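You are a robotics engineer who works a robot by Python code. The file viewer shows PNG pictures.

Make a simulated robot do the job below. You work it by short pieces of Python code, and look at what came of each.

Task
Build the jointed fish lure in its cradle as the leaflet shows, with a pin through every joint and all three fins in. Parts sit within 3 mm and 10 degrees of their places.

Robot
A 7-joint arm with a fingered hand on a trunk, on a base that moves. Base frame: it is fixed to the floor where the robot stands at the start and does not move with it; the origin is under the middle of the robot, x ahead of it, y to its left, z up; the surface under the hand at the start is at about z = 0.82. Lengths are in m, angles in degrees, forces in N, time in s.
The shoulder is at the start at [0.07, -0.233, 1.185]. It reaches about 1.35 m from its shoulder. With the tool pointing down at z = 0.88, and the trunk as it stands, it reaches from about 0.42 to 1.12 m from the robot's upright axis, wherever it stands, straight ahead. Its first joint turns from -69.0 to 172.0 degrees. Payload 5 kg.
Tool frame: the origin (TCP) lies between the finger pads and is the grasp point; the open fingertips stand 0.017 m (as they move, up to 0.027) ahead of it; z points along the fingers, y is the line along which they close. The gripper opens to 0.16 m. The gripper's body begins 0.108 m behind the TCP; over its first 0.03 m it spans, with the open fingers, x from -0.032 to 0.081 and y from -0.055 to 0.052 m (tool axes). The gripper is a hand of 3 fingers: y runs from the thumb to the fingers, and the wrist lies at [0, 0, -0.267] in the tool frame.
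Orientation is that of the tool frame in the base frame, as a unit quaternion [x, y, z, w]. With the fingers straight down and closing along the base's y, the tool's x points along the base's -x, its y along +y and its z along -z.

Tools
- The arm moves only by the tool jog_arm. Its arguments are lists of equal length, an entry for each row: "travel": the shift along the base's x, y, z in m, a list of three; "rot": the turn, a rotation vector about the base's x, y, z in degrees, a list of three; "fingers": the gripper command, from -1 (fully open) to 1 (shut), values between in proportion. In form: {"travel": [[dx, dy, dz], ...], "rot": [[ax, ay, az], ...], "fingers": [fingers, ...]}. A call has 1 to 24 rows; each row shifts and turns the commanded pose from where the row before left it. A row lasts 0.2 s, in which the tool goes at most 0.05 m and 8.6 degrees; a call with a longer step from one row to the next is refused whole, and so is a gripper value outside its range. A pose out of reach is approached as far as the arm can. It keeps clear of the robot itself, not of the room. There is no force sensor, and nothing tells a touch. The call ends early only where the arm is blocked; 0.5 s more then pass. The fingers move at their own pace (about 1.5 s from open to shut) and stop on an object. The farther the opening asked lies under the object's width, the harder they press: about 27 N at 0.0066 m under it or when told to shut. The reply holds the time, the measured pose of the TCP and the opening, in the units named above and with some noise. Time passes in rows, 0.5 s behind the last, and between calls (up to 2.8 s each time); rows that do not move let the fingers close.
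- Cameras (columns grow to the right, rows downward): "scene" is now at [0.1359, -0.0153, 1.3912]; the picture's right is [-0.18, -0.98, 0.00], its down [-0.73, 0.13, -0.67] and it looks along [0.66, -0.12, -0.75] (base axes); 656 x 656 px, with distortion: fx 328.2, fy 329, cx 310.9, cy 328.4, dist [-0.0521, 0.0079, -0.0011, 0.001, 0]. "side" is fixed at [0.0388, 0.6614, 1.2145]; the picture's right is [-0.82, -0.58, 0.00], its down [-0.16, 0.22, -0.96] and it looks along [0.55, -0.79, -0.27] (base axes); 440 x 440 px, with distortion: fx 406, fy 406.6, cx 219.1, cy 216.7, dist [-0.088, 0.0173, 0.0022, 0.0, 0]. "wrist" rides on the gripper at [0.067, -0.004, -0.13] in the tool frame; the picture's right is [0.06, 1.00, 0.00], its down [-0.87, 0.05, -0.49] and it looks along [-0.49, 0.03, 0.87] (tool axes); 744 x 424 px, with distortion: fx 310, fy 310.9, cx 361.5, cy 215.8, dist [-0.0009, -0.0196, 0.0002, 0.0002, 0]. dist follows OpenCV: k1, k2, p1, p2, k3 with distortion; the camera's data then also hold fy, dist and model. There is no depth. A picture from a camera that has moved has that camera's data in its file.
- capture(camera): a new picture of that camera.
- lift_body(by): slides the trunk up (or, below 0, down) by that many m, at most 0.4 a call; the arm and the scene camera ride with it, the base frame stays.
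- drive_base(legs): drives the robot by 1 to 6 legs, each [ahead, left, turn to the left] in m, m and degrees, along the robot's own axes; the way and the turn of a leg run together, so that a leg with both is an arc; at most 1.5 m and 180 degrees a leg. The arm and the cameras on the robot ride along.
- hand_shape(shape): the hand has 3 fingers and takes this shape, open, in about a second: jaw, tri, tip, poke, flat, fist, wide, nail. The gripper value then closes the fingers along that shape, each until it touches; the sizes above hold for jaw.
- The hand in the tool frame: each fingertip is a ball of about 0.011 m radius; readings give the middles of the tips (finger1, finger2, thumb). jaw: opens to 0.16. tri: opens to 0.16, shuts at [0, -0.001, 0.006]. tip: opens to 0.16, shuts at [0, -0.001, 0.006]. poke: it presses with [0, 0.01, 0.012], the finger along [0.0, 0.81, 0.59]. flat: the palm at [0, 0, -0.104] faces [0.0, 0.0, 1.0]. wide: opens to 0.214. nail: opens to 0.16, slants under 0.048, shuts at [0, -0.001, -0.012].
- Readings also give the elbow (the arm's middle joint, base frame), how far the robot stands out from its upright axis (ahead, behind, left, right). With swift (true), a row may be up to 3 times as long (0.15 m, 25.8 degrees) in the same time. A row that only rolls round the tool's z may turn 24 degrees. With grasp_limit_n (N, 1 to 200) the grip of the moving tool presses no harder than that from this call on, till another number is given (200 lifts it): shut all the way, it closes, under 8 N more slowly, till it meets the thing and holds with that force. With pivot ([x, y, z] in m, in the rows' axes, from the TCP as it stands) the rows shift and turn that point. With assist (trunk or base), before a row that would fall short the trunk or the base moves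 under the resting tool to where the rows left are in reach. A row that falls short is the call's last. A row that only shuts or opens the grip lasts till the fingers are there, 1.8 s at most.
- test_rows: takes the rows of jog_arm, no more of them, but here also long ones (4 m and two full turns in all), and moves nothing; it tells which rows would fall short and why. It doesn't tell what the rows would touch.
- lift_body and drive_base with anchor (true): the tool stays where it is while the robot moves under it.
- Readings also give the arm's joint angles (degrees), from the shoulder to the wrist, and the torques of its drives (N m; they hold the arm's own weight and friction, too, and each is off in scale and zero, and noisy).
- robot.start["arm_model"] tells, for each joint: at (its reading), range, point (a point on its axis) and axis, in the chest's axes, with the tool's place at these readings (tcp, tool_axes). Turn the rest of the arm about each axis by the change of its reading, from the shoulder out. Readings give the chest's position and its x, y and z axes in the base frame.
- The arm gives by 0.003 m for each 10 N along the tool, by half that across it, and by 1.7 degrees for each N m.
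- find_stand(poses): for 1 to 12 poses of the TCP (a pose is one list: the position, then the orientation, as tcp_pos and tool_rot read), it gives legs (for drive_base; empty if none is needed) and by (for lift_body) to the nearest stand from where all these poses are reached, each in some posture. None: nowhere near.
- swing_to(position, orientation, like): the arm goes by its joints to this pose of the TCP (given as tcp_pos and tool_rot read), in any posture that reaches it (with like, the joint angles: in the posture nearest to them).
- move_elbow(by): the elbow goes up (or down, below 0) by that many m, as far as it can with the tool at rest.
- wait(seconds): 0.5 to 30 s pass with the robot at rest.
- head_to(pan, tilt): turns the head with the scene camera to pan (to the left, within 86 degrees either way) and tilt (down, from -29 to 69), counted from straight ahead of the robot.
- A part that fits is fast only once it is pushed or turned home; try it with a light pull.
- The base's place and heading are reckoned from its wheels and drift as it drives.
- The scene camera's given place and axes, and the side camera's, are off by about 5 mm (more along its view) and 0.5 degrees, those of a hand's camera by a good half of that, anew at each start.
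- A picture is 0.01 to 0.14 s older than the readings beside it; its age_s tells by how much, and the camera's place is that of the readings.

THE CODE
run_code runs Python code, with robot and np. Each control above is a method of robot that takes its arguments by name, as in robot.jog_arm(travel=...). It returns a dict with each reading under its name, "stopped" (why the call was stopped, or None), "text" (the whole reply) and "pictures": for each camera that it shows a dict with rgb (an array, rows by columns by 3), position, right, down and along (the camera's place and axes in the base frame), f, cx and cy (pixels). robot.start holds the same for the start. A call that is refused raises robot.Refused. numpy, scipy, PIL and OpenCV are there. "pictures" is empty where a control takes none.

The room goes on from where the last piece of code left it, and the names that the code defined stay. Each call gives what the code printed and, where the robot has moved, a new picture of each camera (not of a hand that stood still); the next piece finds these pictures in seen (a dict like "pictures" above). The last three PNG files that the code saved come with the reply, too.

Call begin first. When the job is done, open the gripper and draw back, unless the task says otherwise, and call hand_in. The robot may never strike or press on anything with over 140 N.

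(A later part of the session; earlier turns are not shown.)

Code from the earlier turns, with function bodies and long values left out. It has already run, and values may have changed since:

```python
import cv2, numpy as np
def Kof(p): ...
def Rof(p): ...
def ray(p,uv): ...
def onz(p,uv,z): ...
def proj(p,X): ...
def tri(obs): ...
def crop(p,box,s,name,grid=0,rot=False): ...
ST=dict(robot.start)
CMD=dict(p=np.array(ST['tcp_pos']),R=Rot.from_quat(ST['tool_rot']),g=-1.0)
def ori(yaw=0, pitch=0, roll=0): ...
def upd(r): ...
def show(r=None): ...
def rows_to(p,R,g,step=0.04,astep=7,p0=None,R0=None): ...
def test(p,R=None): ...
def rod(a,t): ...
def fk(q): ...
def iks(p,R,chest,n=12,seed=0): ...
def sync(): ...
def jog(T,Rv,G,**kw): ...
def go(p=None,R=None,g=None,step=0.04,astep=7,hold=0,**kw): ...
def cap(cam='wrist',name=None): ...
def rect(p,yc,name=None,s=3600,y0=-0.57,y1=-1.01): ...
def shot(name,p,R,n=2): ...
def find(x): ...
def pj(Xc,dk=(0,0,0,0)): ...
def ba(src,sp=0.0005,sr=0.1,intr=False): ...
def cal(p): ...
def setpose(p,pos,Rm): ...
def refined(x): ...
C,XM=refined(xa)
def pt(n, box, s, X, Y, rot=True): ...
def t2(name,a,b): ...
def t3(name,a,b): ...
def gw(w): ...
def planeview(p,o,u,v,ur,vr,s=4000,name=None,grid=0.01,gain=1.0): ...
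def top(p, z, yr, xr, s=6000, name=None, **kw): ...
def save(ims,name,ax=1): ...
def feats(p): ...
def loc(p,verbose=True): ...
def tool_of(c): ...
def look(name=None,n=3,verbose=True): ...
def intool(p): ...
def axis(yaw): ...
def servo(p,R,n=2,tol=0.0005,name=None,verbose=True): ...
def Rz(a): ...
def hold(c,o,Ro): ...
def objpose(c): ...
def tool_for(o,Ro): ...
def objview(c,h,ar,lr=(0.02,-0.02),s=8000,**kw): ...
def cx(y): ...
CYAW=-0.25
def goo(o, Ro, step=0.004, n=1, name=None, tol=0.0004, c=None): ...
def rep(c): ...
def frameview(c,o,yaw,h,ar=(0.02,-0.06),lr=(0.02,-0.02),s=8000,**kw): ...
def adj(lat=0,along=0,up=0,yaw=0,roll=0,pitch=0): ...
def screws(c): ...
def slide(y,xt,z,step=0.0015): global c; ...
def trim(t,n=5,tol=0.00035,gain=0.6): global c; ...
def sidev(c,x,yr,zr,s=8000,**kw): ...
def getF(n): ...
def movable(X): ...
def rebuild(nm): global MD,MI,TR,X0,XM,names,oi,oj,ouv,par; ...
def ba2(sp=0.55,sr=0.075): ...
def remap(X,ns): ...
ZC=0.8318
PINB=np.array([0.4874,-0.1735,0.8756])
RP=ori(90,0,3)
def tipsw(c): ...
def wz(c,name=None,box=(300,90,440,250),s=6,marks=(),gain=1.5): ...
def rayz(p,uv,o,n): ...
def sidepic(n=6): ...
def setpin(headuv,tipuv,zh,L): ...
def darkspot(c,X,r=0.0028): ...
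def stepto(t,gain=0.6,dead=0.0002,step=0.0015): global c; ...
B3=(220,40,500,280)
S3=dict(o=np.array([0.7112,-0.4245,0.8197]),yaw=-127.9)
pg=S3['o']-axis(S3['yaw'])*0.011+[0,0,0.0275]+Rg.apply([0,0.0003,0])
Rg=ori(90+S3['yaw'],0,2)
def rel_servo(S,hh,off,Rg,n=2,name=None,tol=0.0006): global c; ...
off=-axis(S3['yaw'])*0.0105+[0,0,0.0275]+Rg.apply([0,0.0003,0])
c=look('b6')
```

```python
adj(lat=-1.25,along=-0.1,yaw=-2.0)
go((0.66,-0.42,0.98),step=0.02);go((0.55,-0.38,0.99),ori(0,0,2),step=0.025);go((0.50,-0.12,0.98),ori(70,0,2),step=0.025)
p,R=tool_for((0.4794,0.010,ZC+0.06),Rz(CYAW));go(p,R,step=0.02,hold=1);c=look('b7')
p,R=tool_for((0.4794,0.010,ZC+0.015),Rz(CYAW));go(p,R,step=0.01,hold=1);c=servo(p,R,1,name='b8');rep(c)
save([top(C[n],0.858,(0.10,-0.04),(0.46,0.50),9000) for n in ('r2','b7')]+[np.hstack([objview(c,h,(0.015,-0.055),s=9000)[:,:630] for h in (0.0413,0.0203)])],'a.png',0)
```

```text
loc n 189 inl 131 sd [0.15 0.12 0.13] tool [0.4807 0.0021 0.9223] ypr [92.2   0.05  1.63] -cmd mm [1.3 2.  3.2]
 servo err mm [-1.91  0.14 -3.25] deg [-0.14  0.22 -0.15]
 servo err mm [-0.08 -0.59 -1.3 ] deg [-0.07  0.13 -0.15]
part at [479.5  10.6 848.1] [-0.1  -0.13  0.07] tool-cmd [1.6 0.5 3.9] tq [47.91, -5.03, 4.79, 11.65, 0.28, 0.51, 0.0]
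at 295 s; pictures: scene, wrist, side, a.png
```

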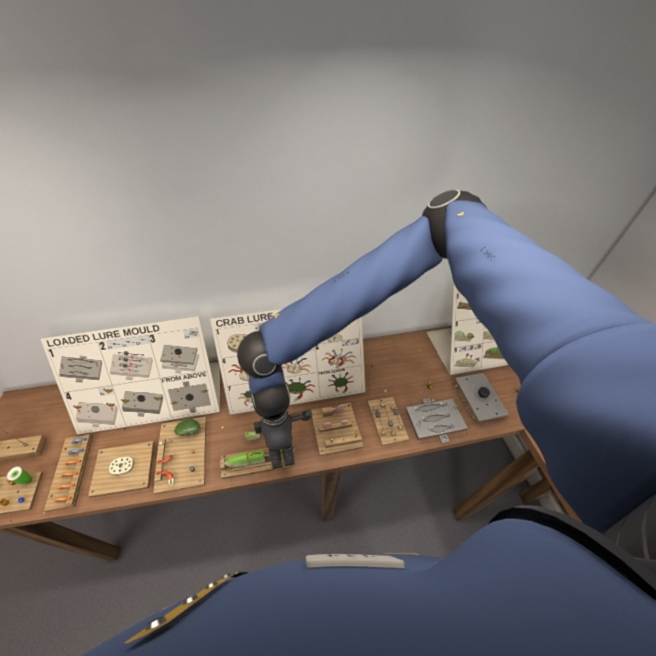

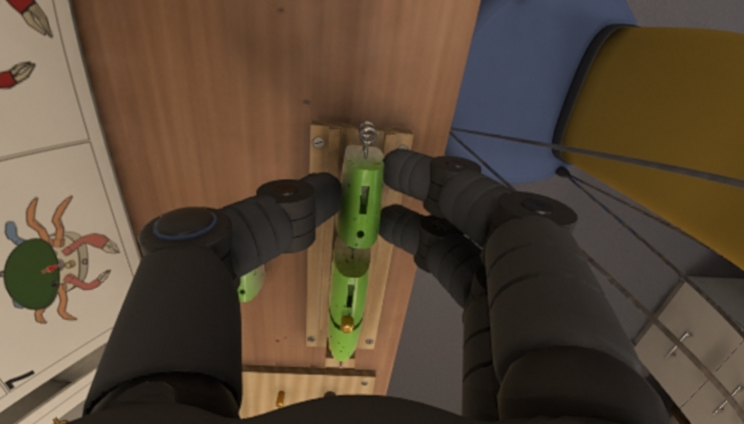

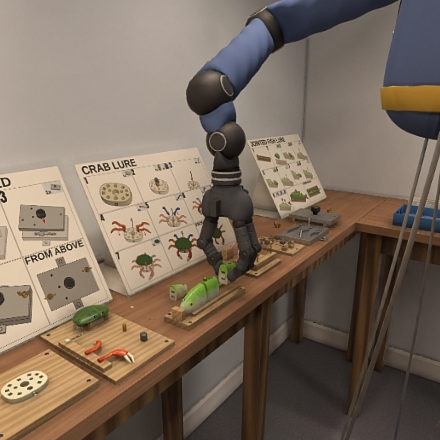

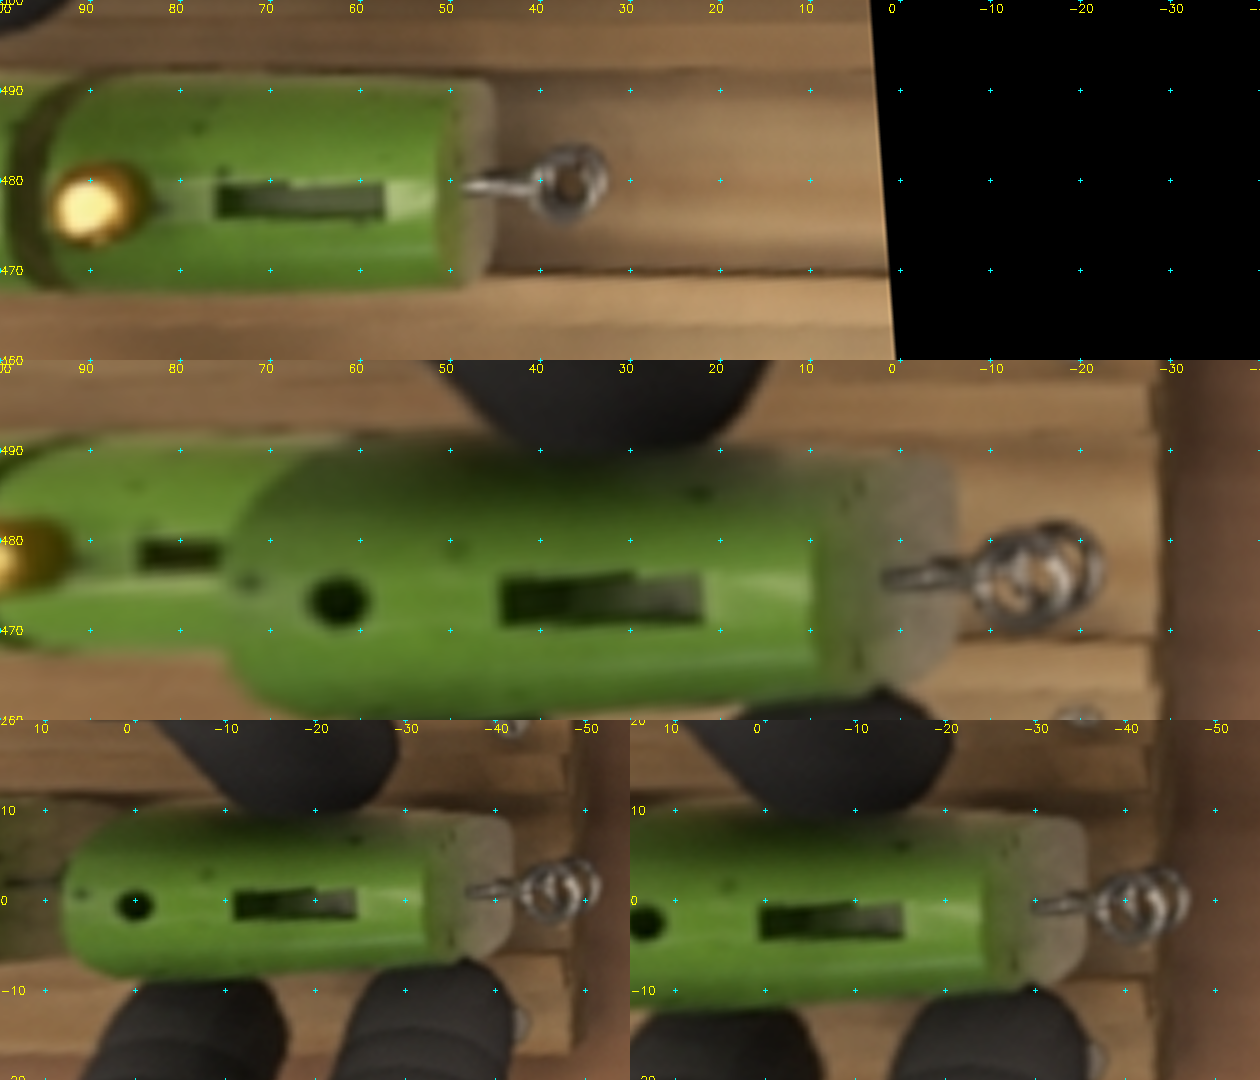

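```python
adj(lat=-0.1,roll=-0.7)
c=goo((0.4793,0.016,ZC+0.003),Rz(CYAW),step=0.003,n=1,name='b9')
for i in range(4):
    go(CMD['p']+[0,0,-0.001],hold=1);c=look('b10',verbose=False);rep(c)
    if objpose(c)[0][2]<ZC-0.0003: break
save([top(c,0.858,(0.10,-0.04),(0.46,0.50),9000),np.hstack([objview(c,h,(0.015,-0.055),s=9000)[:,:630] for h in (0.0413,0.0203)])],'a.png',0)
```

```text
servo err mm [-0.65  0.32  0.96] deg [0.15 0.18 0.16]
 servo err mm [-0.62  0.23  0.79] deg [0.14 0.24 0.17]
part at [480.1  15.7 834. ] [-0.41 -0.24 -0.14]
part at [480.2  15.7 834. ] [-0.41 -0.22 -0.14] tool-cmd [2.8 0.  3.4] tq [45.66, -3.88, 4.62, 12.4, 0.35, 0.63, -0.15]
part at [478.9  15.2 832.9] [-0.46 -0.25 -0.15] tool-cmd [ 1.5 -0.5  3.2] tq [47.62, -3.29, 4.64, 11.9, 0.32, 0.49, -0.06]
part at [479.4  15.4 831.6] [-0.44 -0.23 -0.13] tool-cmd [ 2.  -0.3  3. ] tq [45.9, -4.95, 4.06, 11.37, 0.41, 0.5, 0.0]
part at [479.5  15.7 831.3] [-0.42 -0.23 -0.11] tool-cmd [ 2.1 -0.1  3.7] tq [44.35, -4.52, 3.94, 9.69, 0.56, 0.5, -0.09]
at 299 s; pictures: scene, wrist, side, a.png
```

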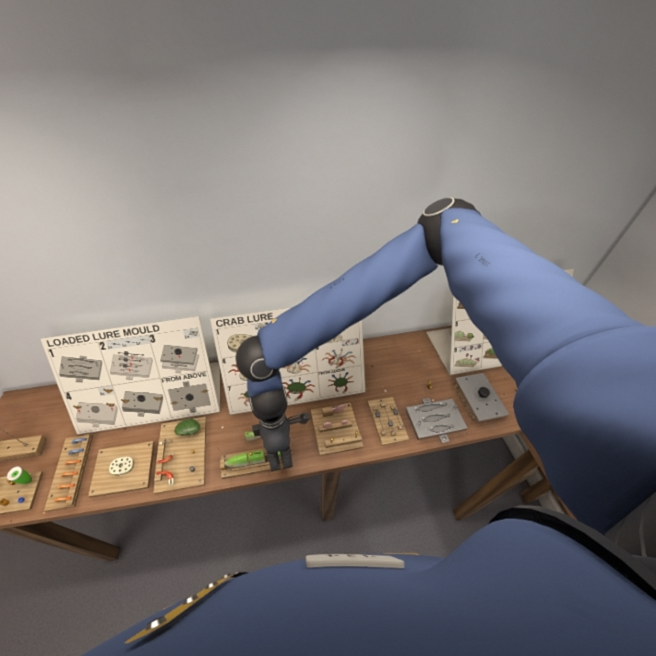

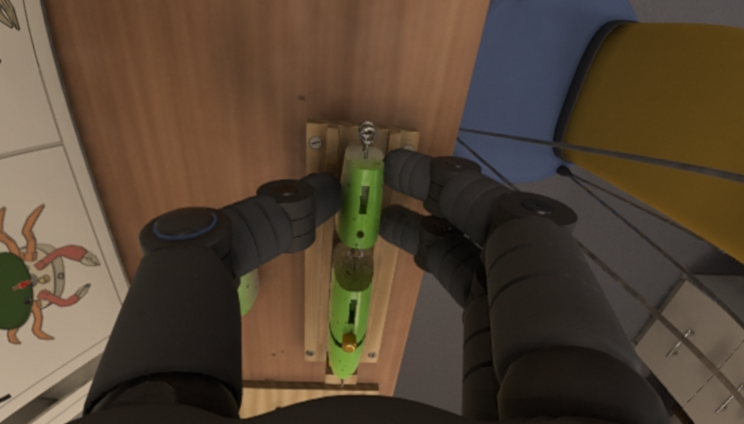

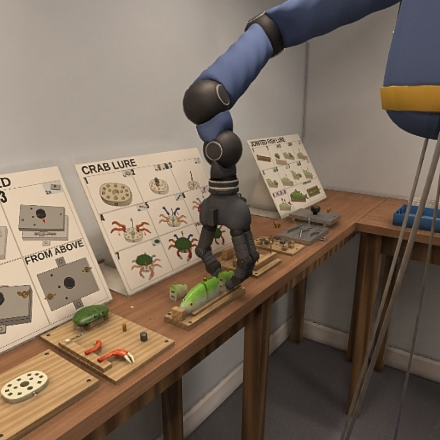

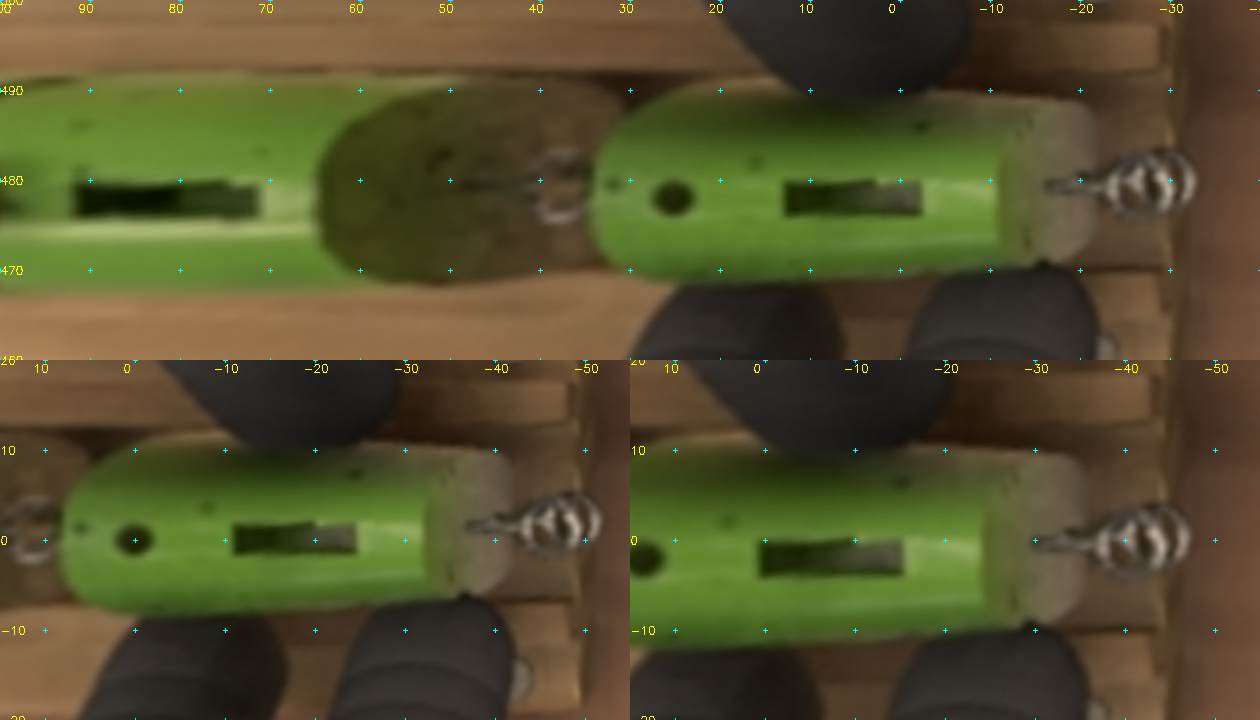

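```python
V=[]
for y in (0.022,0.026,0.029,0.032,0.035):
    c=slide(y,0.4792,0.8317);V.append(top(c,0.875,(0.11,-0.02),(0.465,0.495),7500))
save(V,'a.png',0)
```

```text
part at [480.   21.6 831.8] [-0.42 -0.19 -0.09] tool-cmd [ 2.9 -0.5  3.9] tq [45.45, -3.7, 5.42, 9.74, 0.56, 0.57, 0.03]
part at [478.7  25.8 831.6] [-0.44 -0.28 -0.08] tool-cmd [ 2.1 -0.8  3.8] tq [45.85, -4.22, 4.61, 10.34, 0.27, 0.68, -0.03]
part at [478.1  29.2 831.8] [-0.42 -0.18 -0.13] tool-cmd [ 1.2 -0.5  3.9] tq [45.68, -4.37, 3.19, 10.2, 0.49, 0.58, -0.02]
part at [478.6  32.4 832.1] [-0.49 -0.22 -0.17] tool-cmd [ 0.9 -0.1  4.3] tq [46.45, -4.16, 5.05, 10.52, 0.41, 0.59, -0.06]
part at [480.6  35.6 831.4] [-0.44 -0.19 -0.13] tool-cmd [2.5 0.5 3.9] tq [45.38, -4.62, 4.82, 10.48, 0.26, 0.44, -0.01]
at 304 s; pictures: scene, wrist, side, a.png
```

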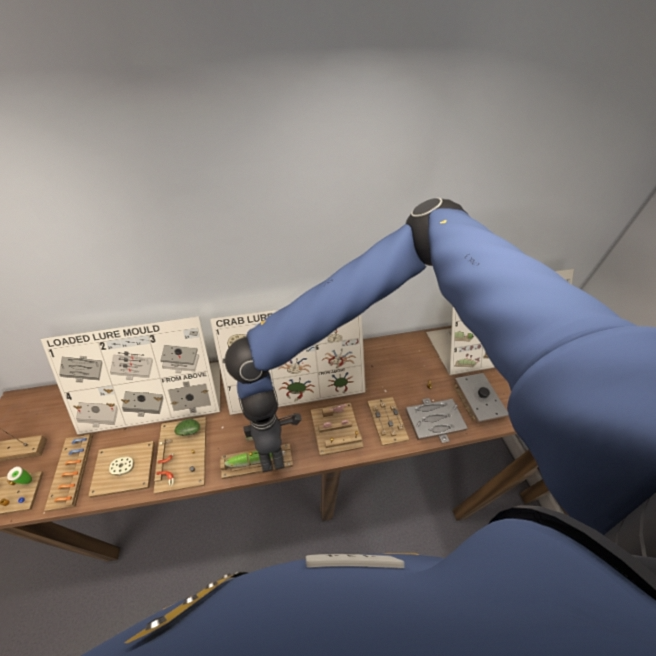

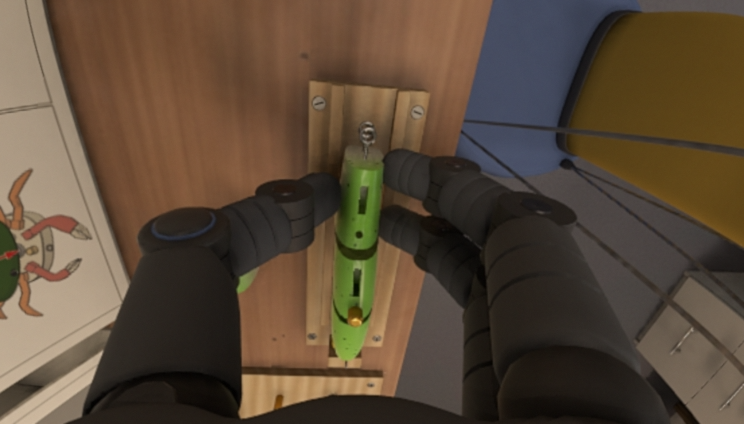

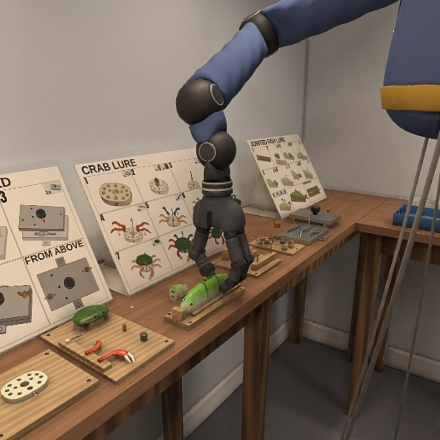

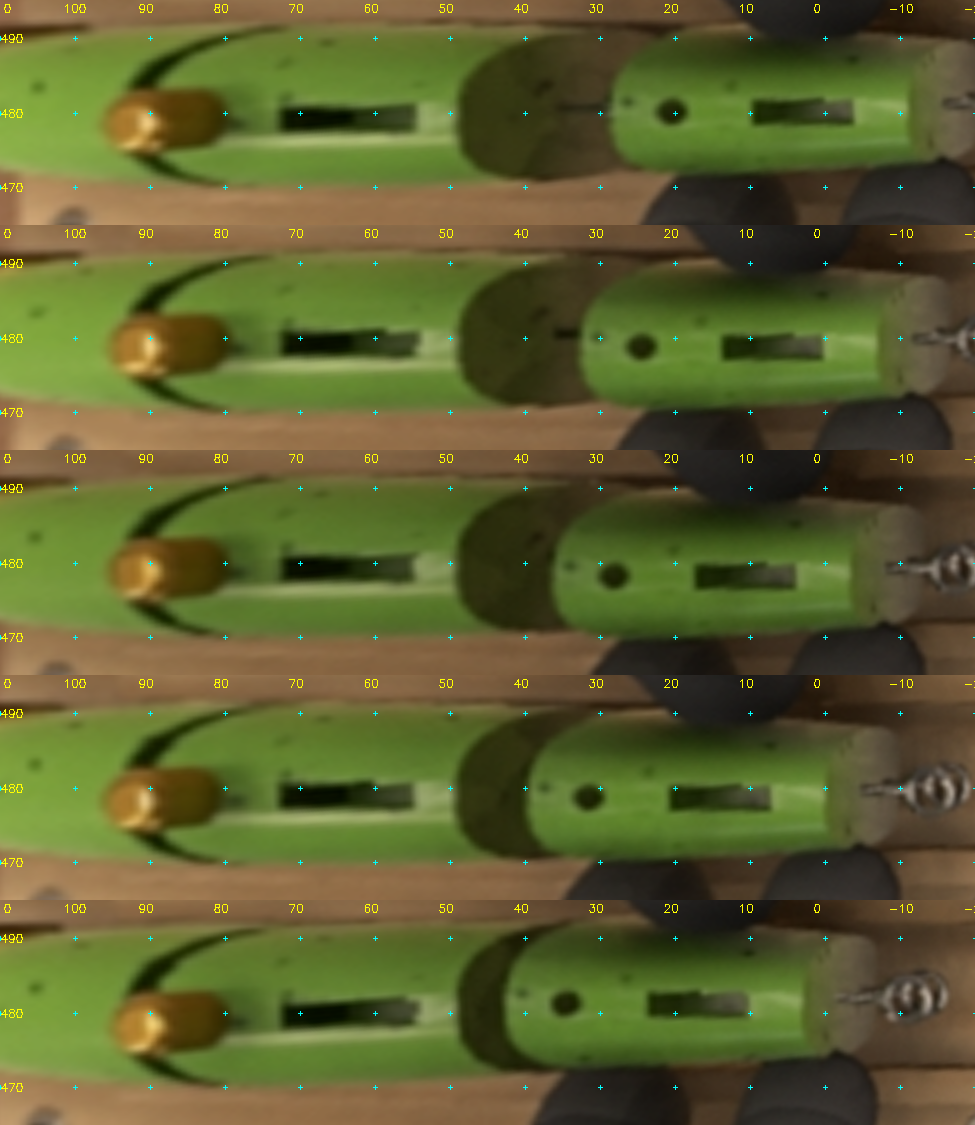

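```python
def holeat(c,X): 
    h=darkspot(c,X);print('  hole',(h*1000).round(1));return h
go(CMD['p']+[-0.001,0.0018,0.0002],step=0.001,hold=1);c=look('b11',verbose=False);rep(c)
H2=np.array([0.4793,0.0375,ZC+0.0413])
for i in range(6):
    e=H2-holeat(c,objpose(c)[0]+[0,0,0.0413]);e[2]=0
    if np.abs(e).max()<0.0004: break
    go(CMD['p']+0.5*e,hold=1);c=look('b11',verbose=False);rep(c)
save([top(c,0.8731,(0.11,-0.02),(0.46,0.50),10000)],'a.png',0)
```

```text
part at [479.4  37.2 831.2] [-0.46 -0.28 -0.14] tool-cmd [2.3 0.3 3.4] tq [44.93, -3.59, 2.8, 10.73, 0.29, 0.8, -0.14]
  hole [479.9  37.7 872.5]
part at [479.4  37.2 831.2] [-0.46 -0.29 -0.14] tool-cmd [2.5 0.4 3.5] tq [44.38, -4.5, 3.89, 9.99, 0.42, 0.64, 0.07]
  hole [479.9  37.7 872.5]
part at [479.5  37.1 831.1] [-0.43 -0.29 -0.13] tool-cmd [2.9 0.4 3.4] tq [44.24, -4.28, 3.63, 11.32, 0.4, 0.72, 0.01]
  hole [479.9  37.6 872.4]
part at [478.3  36.5 831.6] [-0.43 -0.22 -0.13] tool-cmd [ 2.1 -0.2  3.8] tq [45.61, -4.18, 4.35, 11.05, 0.18, 0.64, 0.0]
  hole [479.   36.9 872.9]
part at [478.8  36.7 831.5] [-0.39 -0.2  -0.13] tool-cmd [ 2.4 -0.3  3.8] tq [46.54, -5.16, 5.02, 10.52, 0.46, 0.69, -0.1]
  hole [479.5  37.  872.8]
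part at [478.8  38.  831.3] [-0.47 -0.28 -0.14] tool-cmd [2.5 0.8 3.5] tq [45.52, -4.19, 4.94, 10.48, 0.52, 0.69, -0.03]
  hole [479.3  38.4 872.6]
part at [478.8  37.7 831.2] [-0.47 -0.28 -0.12] tool-cmd [2.5 0.9 3.5] tq [44.42, -2.89, 4.43, 11.3, 0.26, 0.55, -0.15]
at 308 s; pictures: scene, wrist, side, a.png
```

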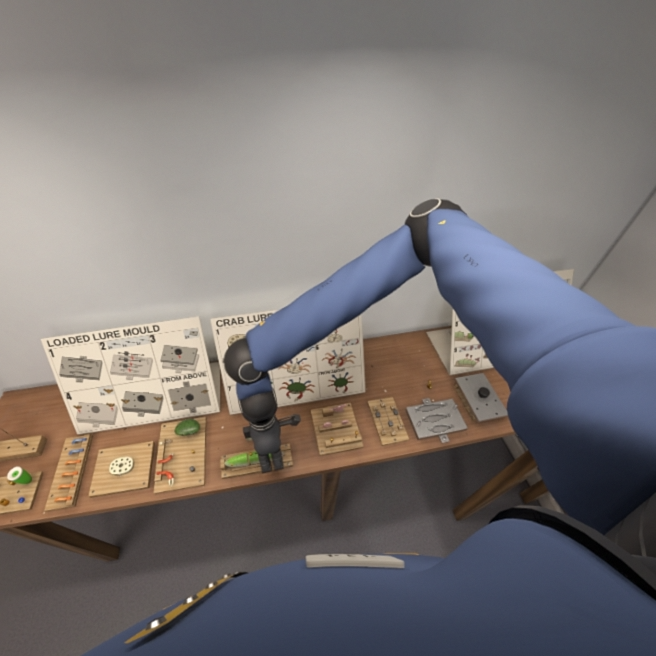

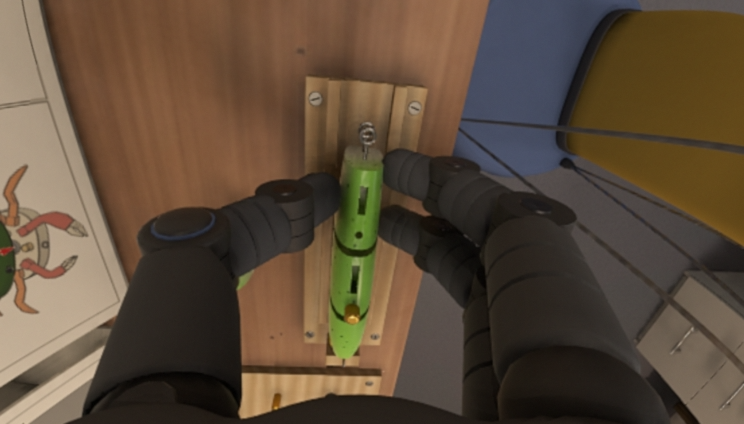

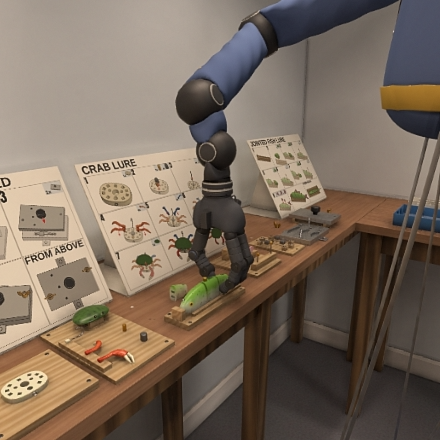

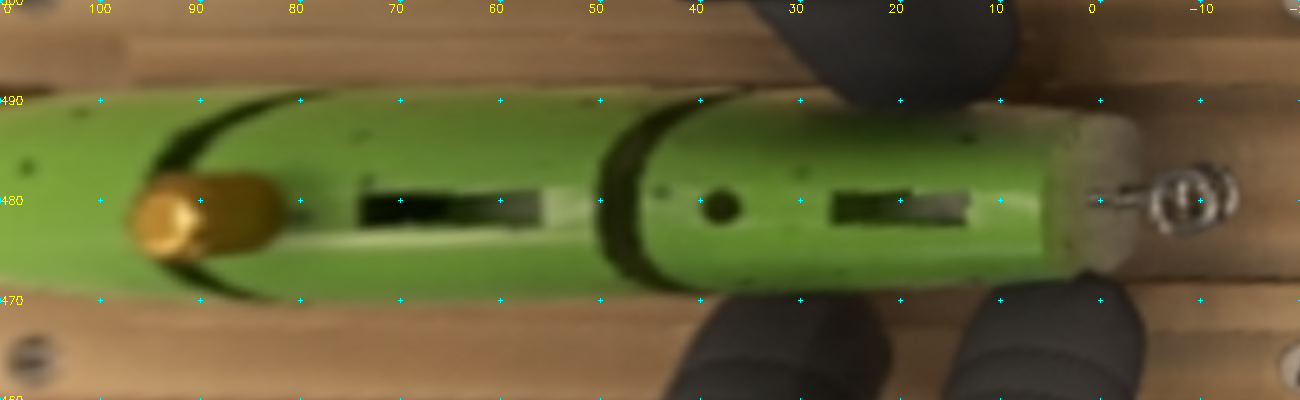

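```python
go(g=gw(0.027),hold=1);go(g=gw(0.04),hold=1);print(ST['grip_width'])
c=look('b12')
go(CMD['p']+[0,0,0.055],step=0.01);go(g=gw(0.08));go((0.479,0.056,0.92),ori(90,-20),hold=1);c=look('b13');print(c['position'])
def tri_spot(X,ns):
    for it in range(3):
        X,e=tri([(C[n],proj(C[n],darkspot(C[n],X))) for n in ns])
    print('spot',X,e);return X
H2=tri_spot(H2,['b12','b13'])
save([top(C[n],0.8731,(0.11,-0.02),(0.46,0.50),10000) for n in ('b12','b13')],'a.png',0)
```

```text
0.0416
loc n 104 inl 79 sd [0.21 0.17 0.19] tool [0.479  0.0277 0.8576] ypr [91.71 -0.16  2.23] -cmd mm [2.5 0.8 2.5]
loc n 142 inl 120 sd [0.19 0.18 0.13] tool [0.4804 0.0561 0.923 ] ypr [ 89.86 -19.82  -0.33] -cmd mm [1.4 0.1 3. ]
[0.4832 0.0377 1.0742]
spot [0.4795 0.0373 0.8743] [0.3, 0.2]
at 314 s; pictures: scene, wrist, side, a.png
```

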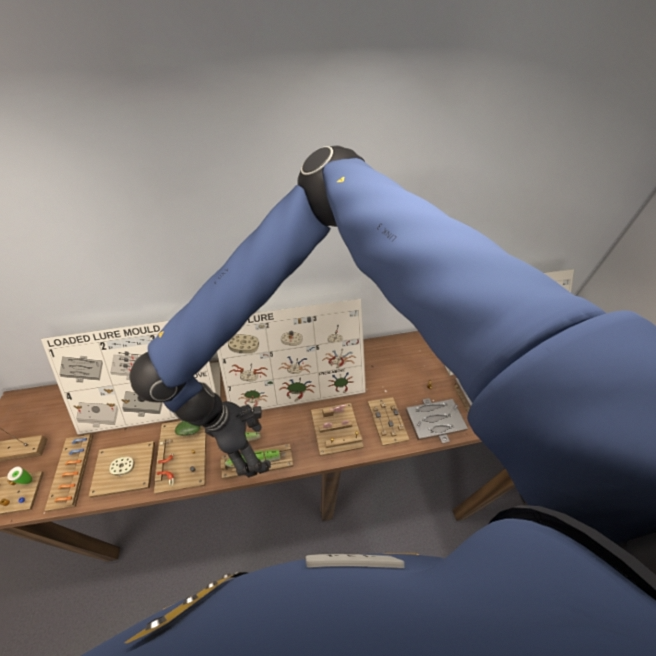

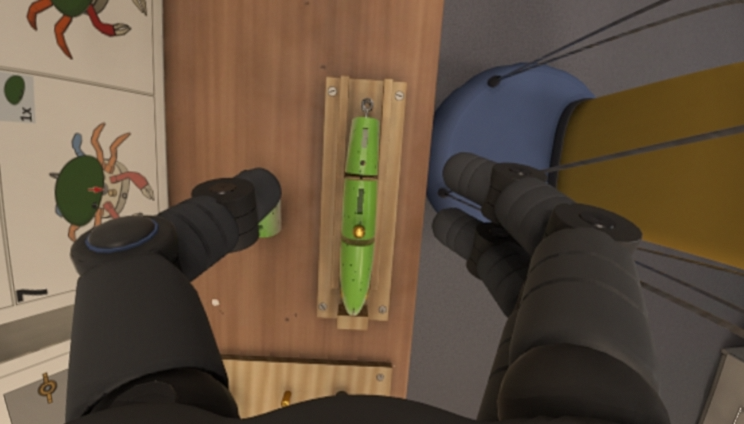

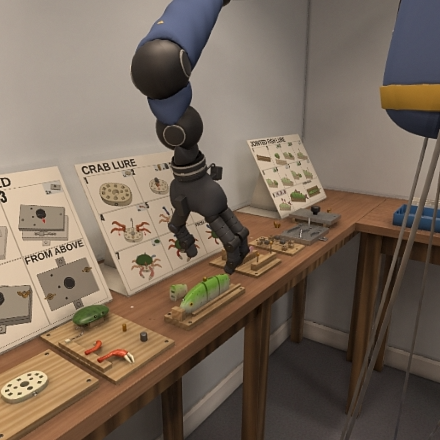

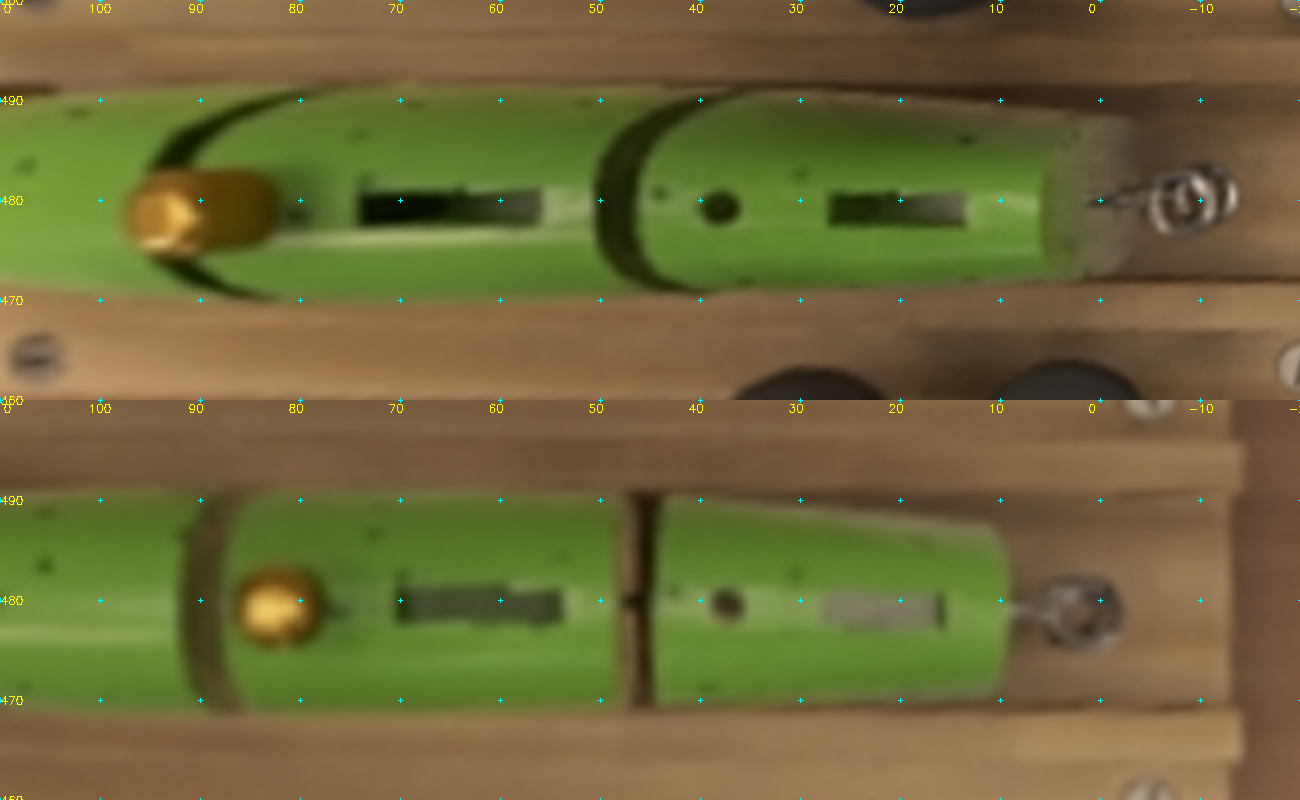

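```python
def goldc(c,X,rad=14):
    u=proj(c,X);box=(int(u[0])-rad,int(u[1])-rad,int(u[0])+rad+1,int(u[1])+rad+1);s=6
    im=crop(c,box,s,None).astype(float);r,g,b=im[...,0],im[...,1],im[...,2]
    m=(((r-b)/(r+1)>0.68)|((r>200)&(g>170)))&(r>40)
    m=cv2.morphologyEx(m.astype(np.uint8),cv2.MORPH_CLOSE,np.ones((15,15)));n,l,st,ce=cv2.connectedComponentsWithStats(m);k=1+st[1:,4].argmax()
    pts=np.argwhere(l==k)[:,::-1];M=cv2.moments(cv2.convexHull(pts.astype(np.int32)))
    return np.array([box[0]+(M['m10']/M['m00']+.5)/s-.5,box[1]+(M['m01']/M['m00']+.5)/s-.5])
def tri_gold(X,ns):
    X,e=tri([(C[n],goldc(C[n],X)) for n in ns]);print('gold',X,e);return X
tri_gold(PINB,['tr1','c1','p4','p1','p2','p3'])
PINC=tri_gold(np.array([0.4877,-0.2069,0.8724]),['tr1','c1','p4','p1','p3','q1'])
PINA=tri_gold(np.array([0.4863,-0.138,0.8628]),['tr1','c1','p4','p1','p2','p3'])
tri_gold(np.array([0.4794,0.0796,0.882]),['r2','r3']);tri_gold(np.array([0.4794,0.0796,0.882]),['b12','b13'])
HOLEC=np.array([0.4862,-0.2074,0.8435])
def pin_approach(PIN,HOLE,tag):
    global c
    tgt=PIN*0.6+np.array([HOLE[0],HOLE[1],PIN[2]])*0.4
    pg=tgt-RP.apply([0.0078,0.0002,0.0055])
    go(pg+[0,0,0.06],RP,g=gw(0.03),step=0.025);go(g=gw(0.014),hold=2,grasp_limit_n=6);print(ST['grip_width'],ST['fingertips'])
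    go(pg+[0,0,0.022],step=0.01,hold=1);c=servo(pg+[0,0,0.022],RP,1)
    go(CMD['p']+[0,0,-0.022],step=0.005,hold=1);c=look(n=2,verbose=False)
    for i in range(6):
        e=pg-c['T'];print(' err',(e*1000).round(2))
        if np.abs(e[:2]).max()<0.0004 and abs(e[2])<0.0007: break
        go(CMD['p']+0.6*e,hold=1);c=look(n=2,verbose=False)
    V=[wz(c,box=(320,130,420,240),s=5,marks=[PIN,HOLE])]
    go(g=gw(0.008),hold=2,grasp_limit_n=6);c=look(tag);print(ST['grip_width'],(tipsw(c)-PIN)*1000)
    V.append(wz(c,box=(320,130,420,240),s=5,marks=[PIN,HOLE]));save(V,'a.png')
go((0.48,0.0,0.96),RP,step=0.025)
pin_approach(PINC,HOLEC,'u0')
```

```text
gold [ 0.4875 -0.1736  0.875 ] [0.6, 0.5, 0.2, 0.1, 0.4, 0.4]
gold [ 0.4876 -0.2068  0.8723] [0.6, 0.2, 0.2, 0.2, 0.2, 0.5]
gold [ 0.4861 -0.1382  0.8625] [0.2, 0.4, 0.3, 0.3, 0.3, 0.1]
gold [0.4795 0.0797 0.8813] [0.0, 0.0]
gold [0.4795 0.0801 0.8819] [0.1, 0.1]
0.0139 [[0.0144, 0.0166, 0.0051], [-0.0153, 0.0169, 0.0058], [-0.0001, -0.019, 0.0054]]
 servo err mm [-1.45 -1.04 -3.38] deg [-0.28  0.12 -0.04]
 servo err mm [-0.05  0.28 -0.39] deg [ 0.08 -0.03 -0.06]
 err [-0.04  0.25 -0.3 ]
loc n 69 inl 27 sd [0.2  0.17 0.17] tool [ 0.4877 -0.1996  0.8782] ypr [90.04 -0.1   2.97] -cmd mm [1.3 0.5 3.1]
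0.0088 [[-15.4141  -7.733   -0.7848]
 [-15.3816  22.6688   0.1597]
 [ 15.9109   6.89     0.9668]]
at 324 s; pictures: scene, wrist, side, a.png
```

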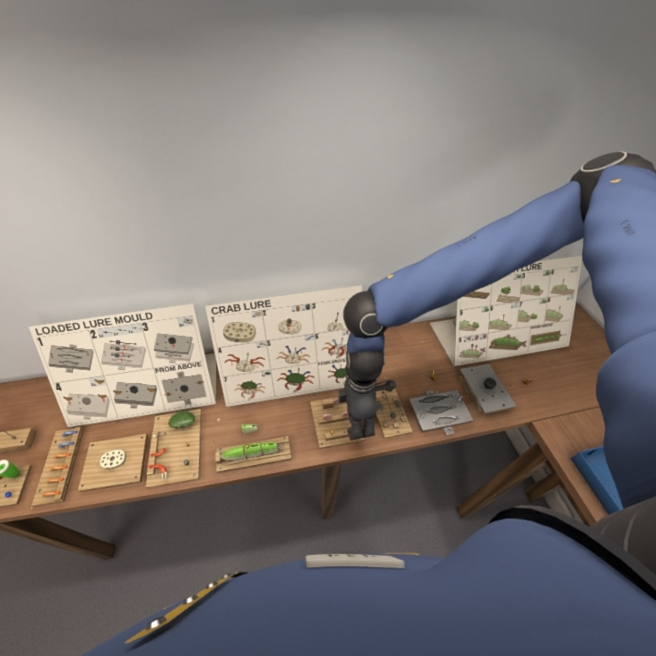

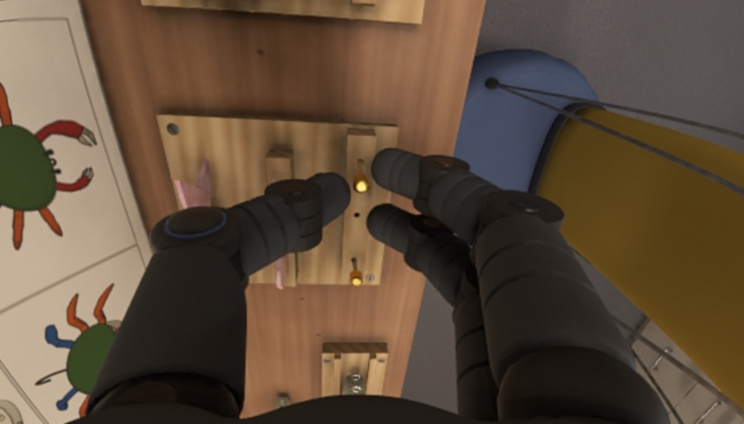

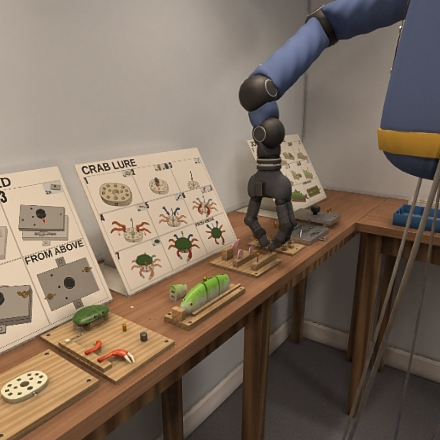

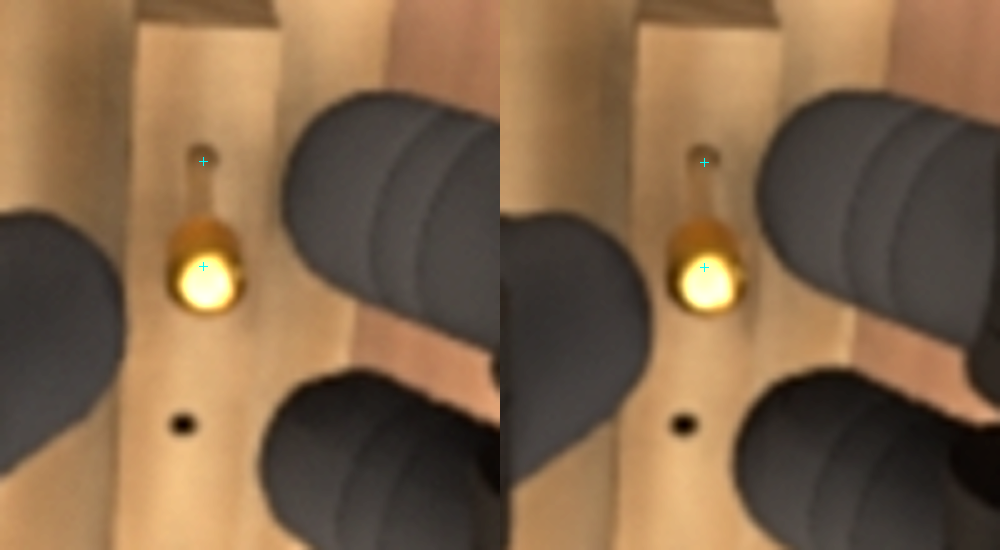

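```python
def pin_take(PIN,tag):
    global c
    go(g=gw(0.0012),hold=4,grasp_limit_n=6);c=look(tag+'g');print(ST['grip_width'],(tipsw(c)-PIN)*1000)
    V=[wz(c,box=(335,135,390,210),s=6)]
    for i,dz in enumerate((0.005,0.007,0.007,0.015)):
        go(CMD['p']+[0,0,dz],step=0.002,hold=1);c=look(tag+'l%d'%i);V.append(wz(c,box=(335,135,390,210),s=6))
    print(ST['grip_width'],ST['fingertips']);save(V,'a.png')
    print('head in tool',C[tag+'g']['TR'].inv().apply(PIN-C[tag+'g']['T']))
pin_take(PINC,'u')
```

```text
loc n 68 inl 31 sd [0.2  0.17 0.17] tool [ 0.4877 -0.1997  0.8782] ypr [90.04 -0.13  2.99] -cmd mm [1.3 0.4 3.1]
0.0004 [[-11.4895  -7.2881   1.5264]
 [ -4.4233  21.8153   0.9904]
 [ 10.9966   7.0249   0.8182]]
loc n 73 inl 37 sd [0.19 0.17 0.17] tool [ 0.4884 -0.1991  0.8828] ypr [90.03 -0.17  3.  ] -cmd mm [2.  1.  2.7]
loc n 91 inl 45 sd [0.18 0.16 0.17] tool [ 0.4887 -0.2005  0.891 ] ypr [90.06 -0.13  3.  ] -cmd mm [ 2.3 -0.4  4. ]
loc n 126 inl 60 sd [0.18 0.17 0.17] tool [ 0.4881 -0.2004  0.8976] ypr [90.05 -0.12  2.99] -cmd mm [ 1.7 -0.4  3.6]
loc n 184 inl 109 sd [0.17 0.15 0.15] tool [ 0.4882 -0.1994  0.9121] ypr [90.05 -0.13  2.99] -cmd mm [1.8 0.6 3.1]
0.0 [[0.0144, 0.0113, 0.005], [-0.014, 0.0056, 0.0062], [0.0002, -0.0117, 0.0054]]
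head in tool [ 0.0071 -0.0003  0.0059]
at 331 s; pictures: scene, wrist, side, a.png
```

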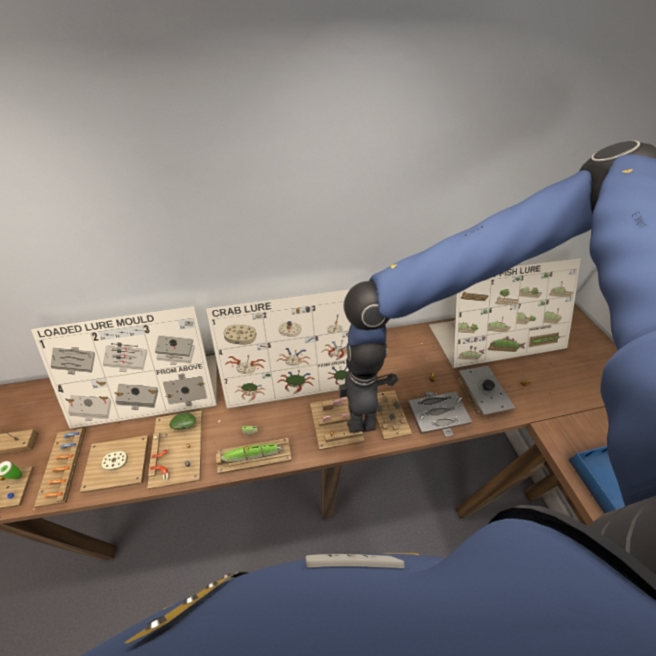

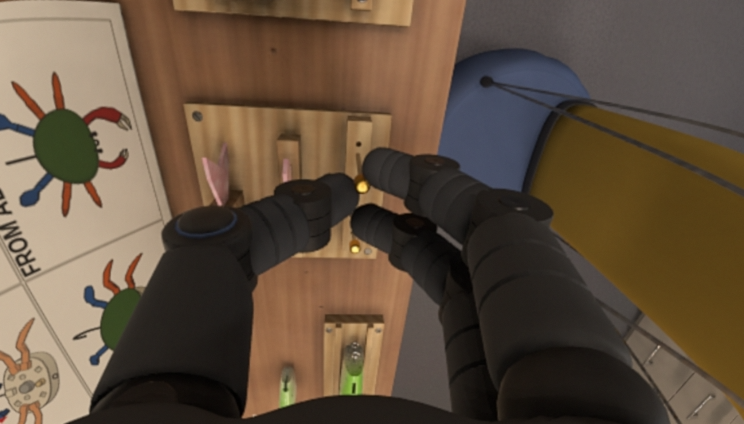

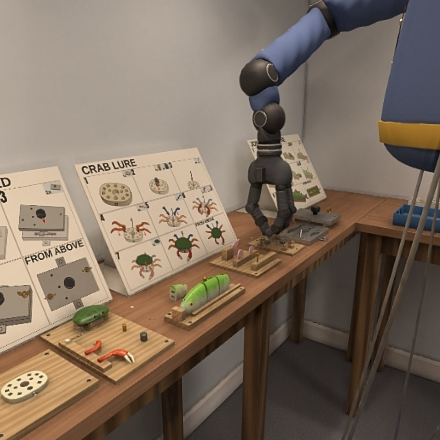

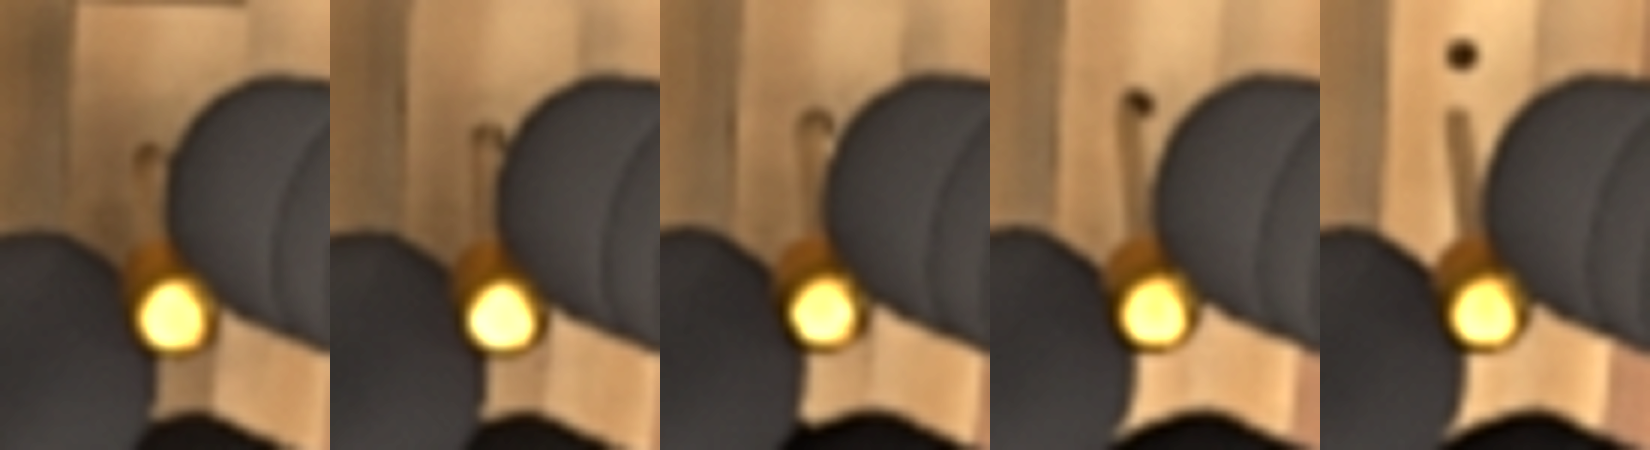

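```python
setpin((361.25,183.6),(357.6,153.6),0.0056,0.043)
def pin_hover(H,tag):
    global c
    go(CMD['p']*[1,1,0]+[0,0,0.97],step=0.015)
    p,R=tool_for(H+[0,0,0.045],Rz(0));go(p,R,step=0.02,hold=1)
    p,R=tool_for(H+[0,0,0.012],Rz(0));go(p,R,step=0.006,hold=1);c=servo(p,R,1,name=tag+'0');rep(c)
    print('hole seen',darkspot(c,H))
    V=[wz(c,box=(335,125,390,200),s=9,marks=[H,objpose(c)[0]])]
    stepto(H+[0,0,0.007],step=0.003);C[tag+'1']=c;print('hole seen',darkspot(c,H))
    V.append(wz(c,box=(335,125,390,200),s=9,marks=[H,objpose(c)[0]]));save(V,'a.png')
pin_hover(H2,'v')
```

```text
pin tip [ 0.008  -0.0021  0.0486] head [0.007  0.0002 0.0056] tilt vs RP [ 0.0883 -1.399 ]
 servo err mm [-1.23 -1.2  -5.28] deg [-0.28  0.11 -0.04]
 servo err mm [-0.03  0.04 -0.81] deg [ 0.15 -0.06 -0.05]
part at [479.5  37.1 887.1] [ 0.05  0.06 -0.15] tool-cmd [1.  0.9 5. ] tq [47.13, -4.01, 4.22, 9.63, 0.35, 0.37, -0.1]
hole seen [0.4791 0.0373 0.8743]
part at [480.6  37.3 880.4] [ 0.06  0.09 -0.2 ] tool-cmd [2.2 1.2 4.2] tq [47.97, -4.26, 4.13, 9.55, 0.64, 0.58, -0.19]
hole seen [0.4791 0.0373 0.8743]
at 339 s; pictures: scene, wrist, side, a.png
```

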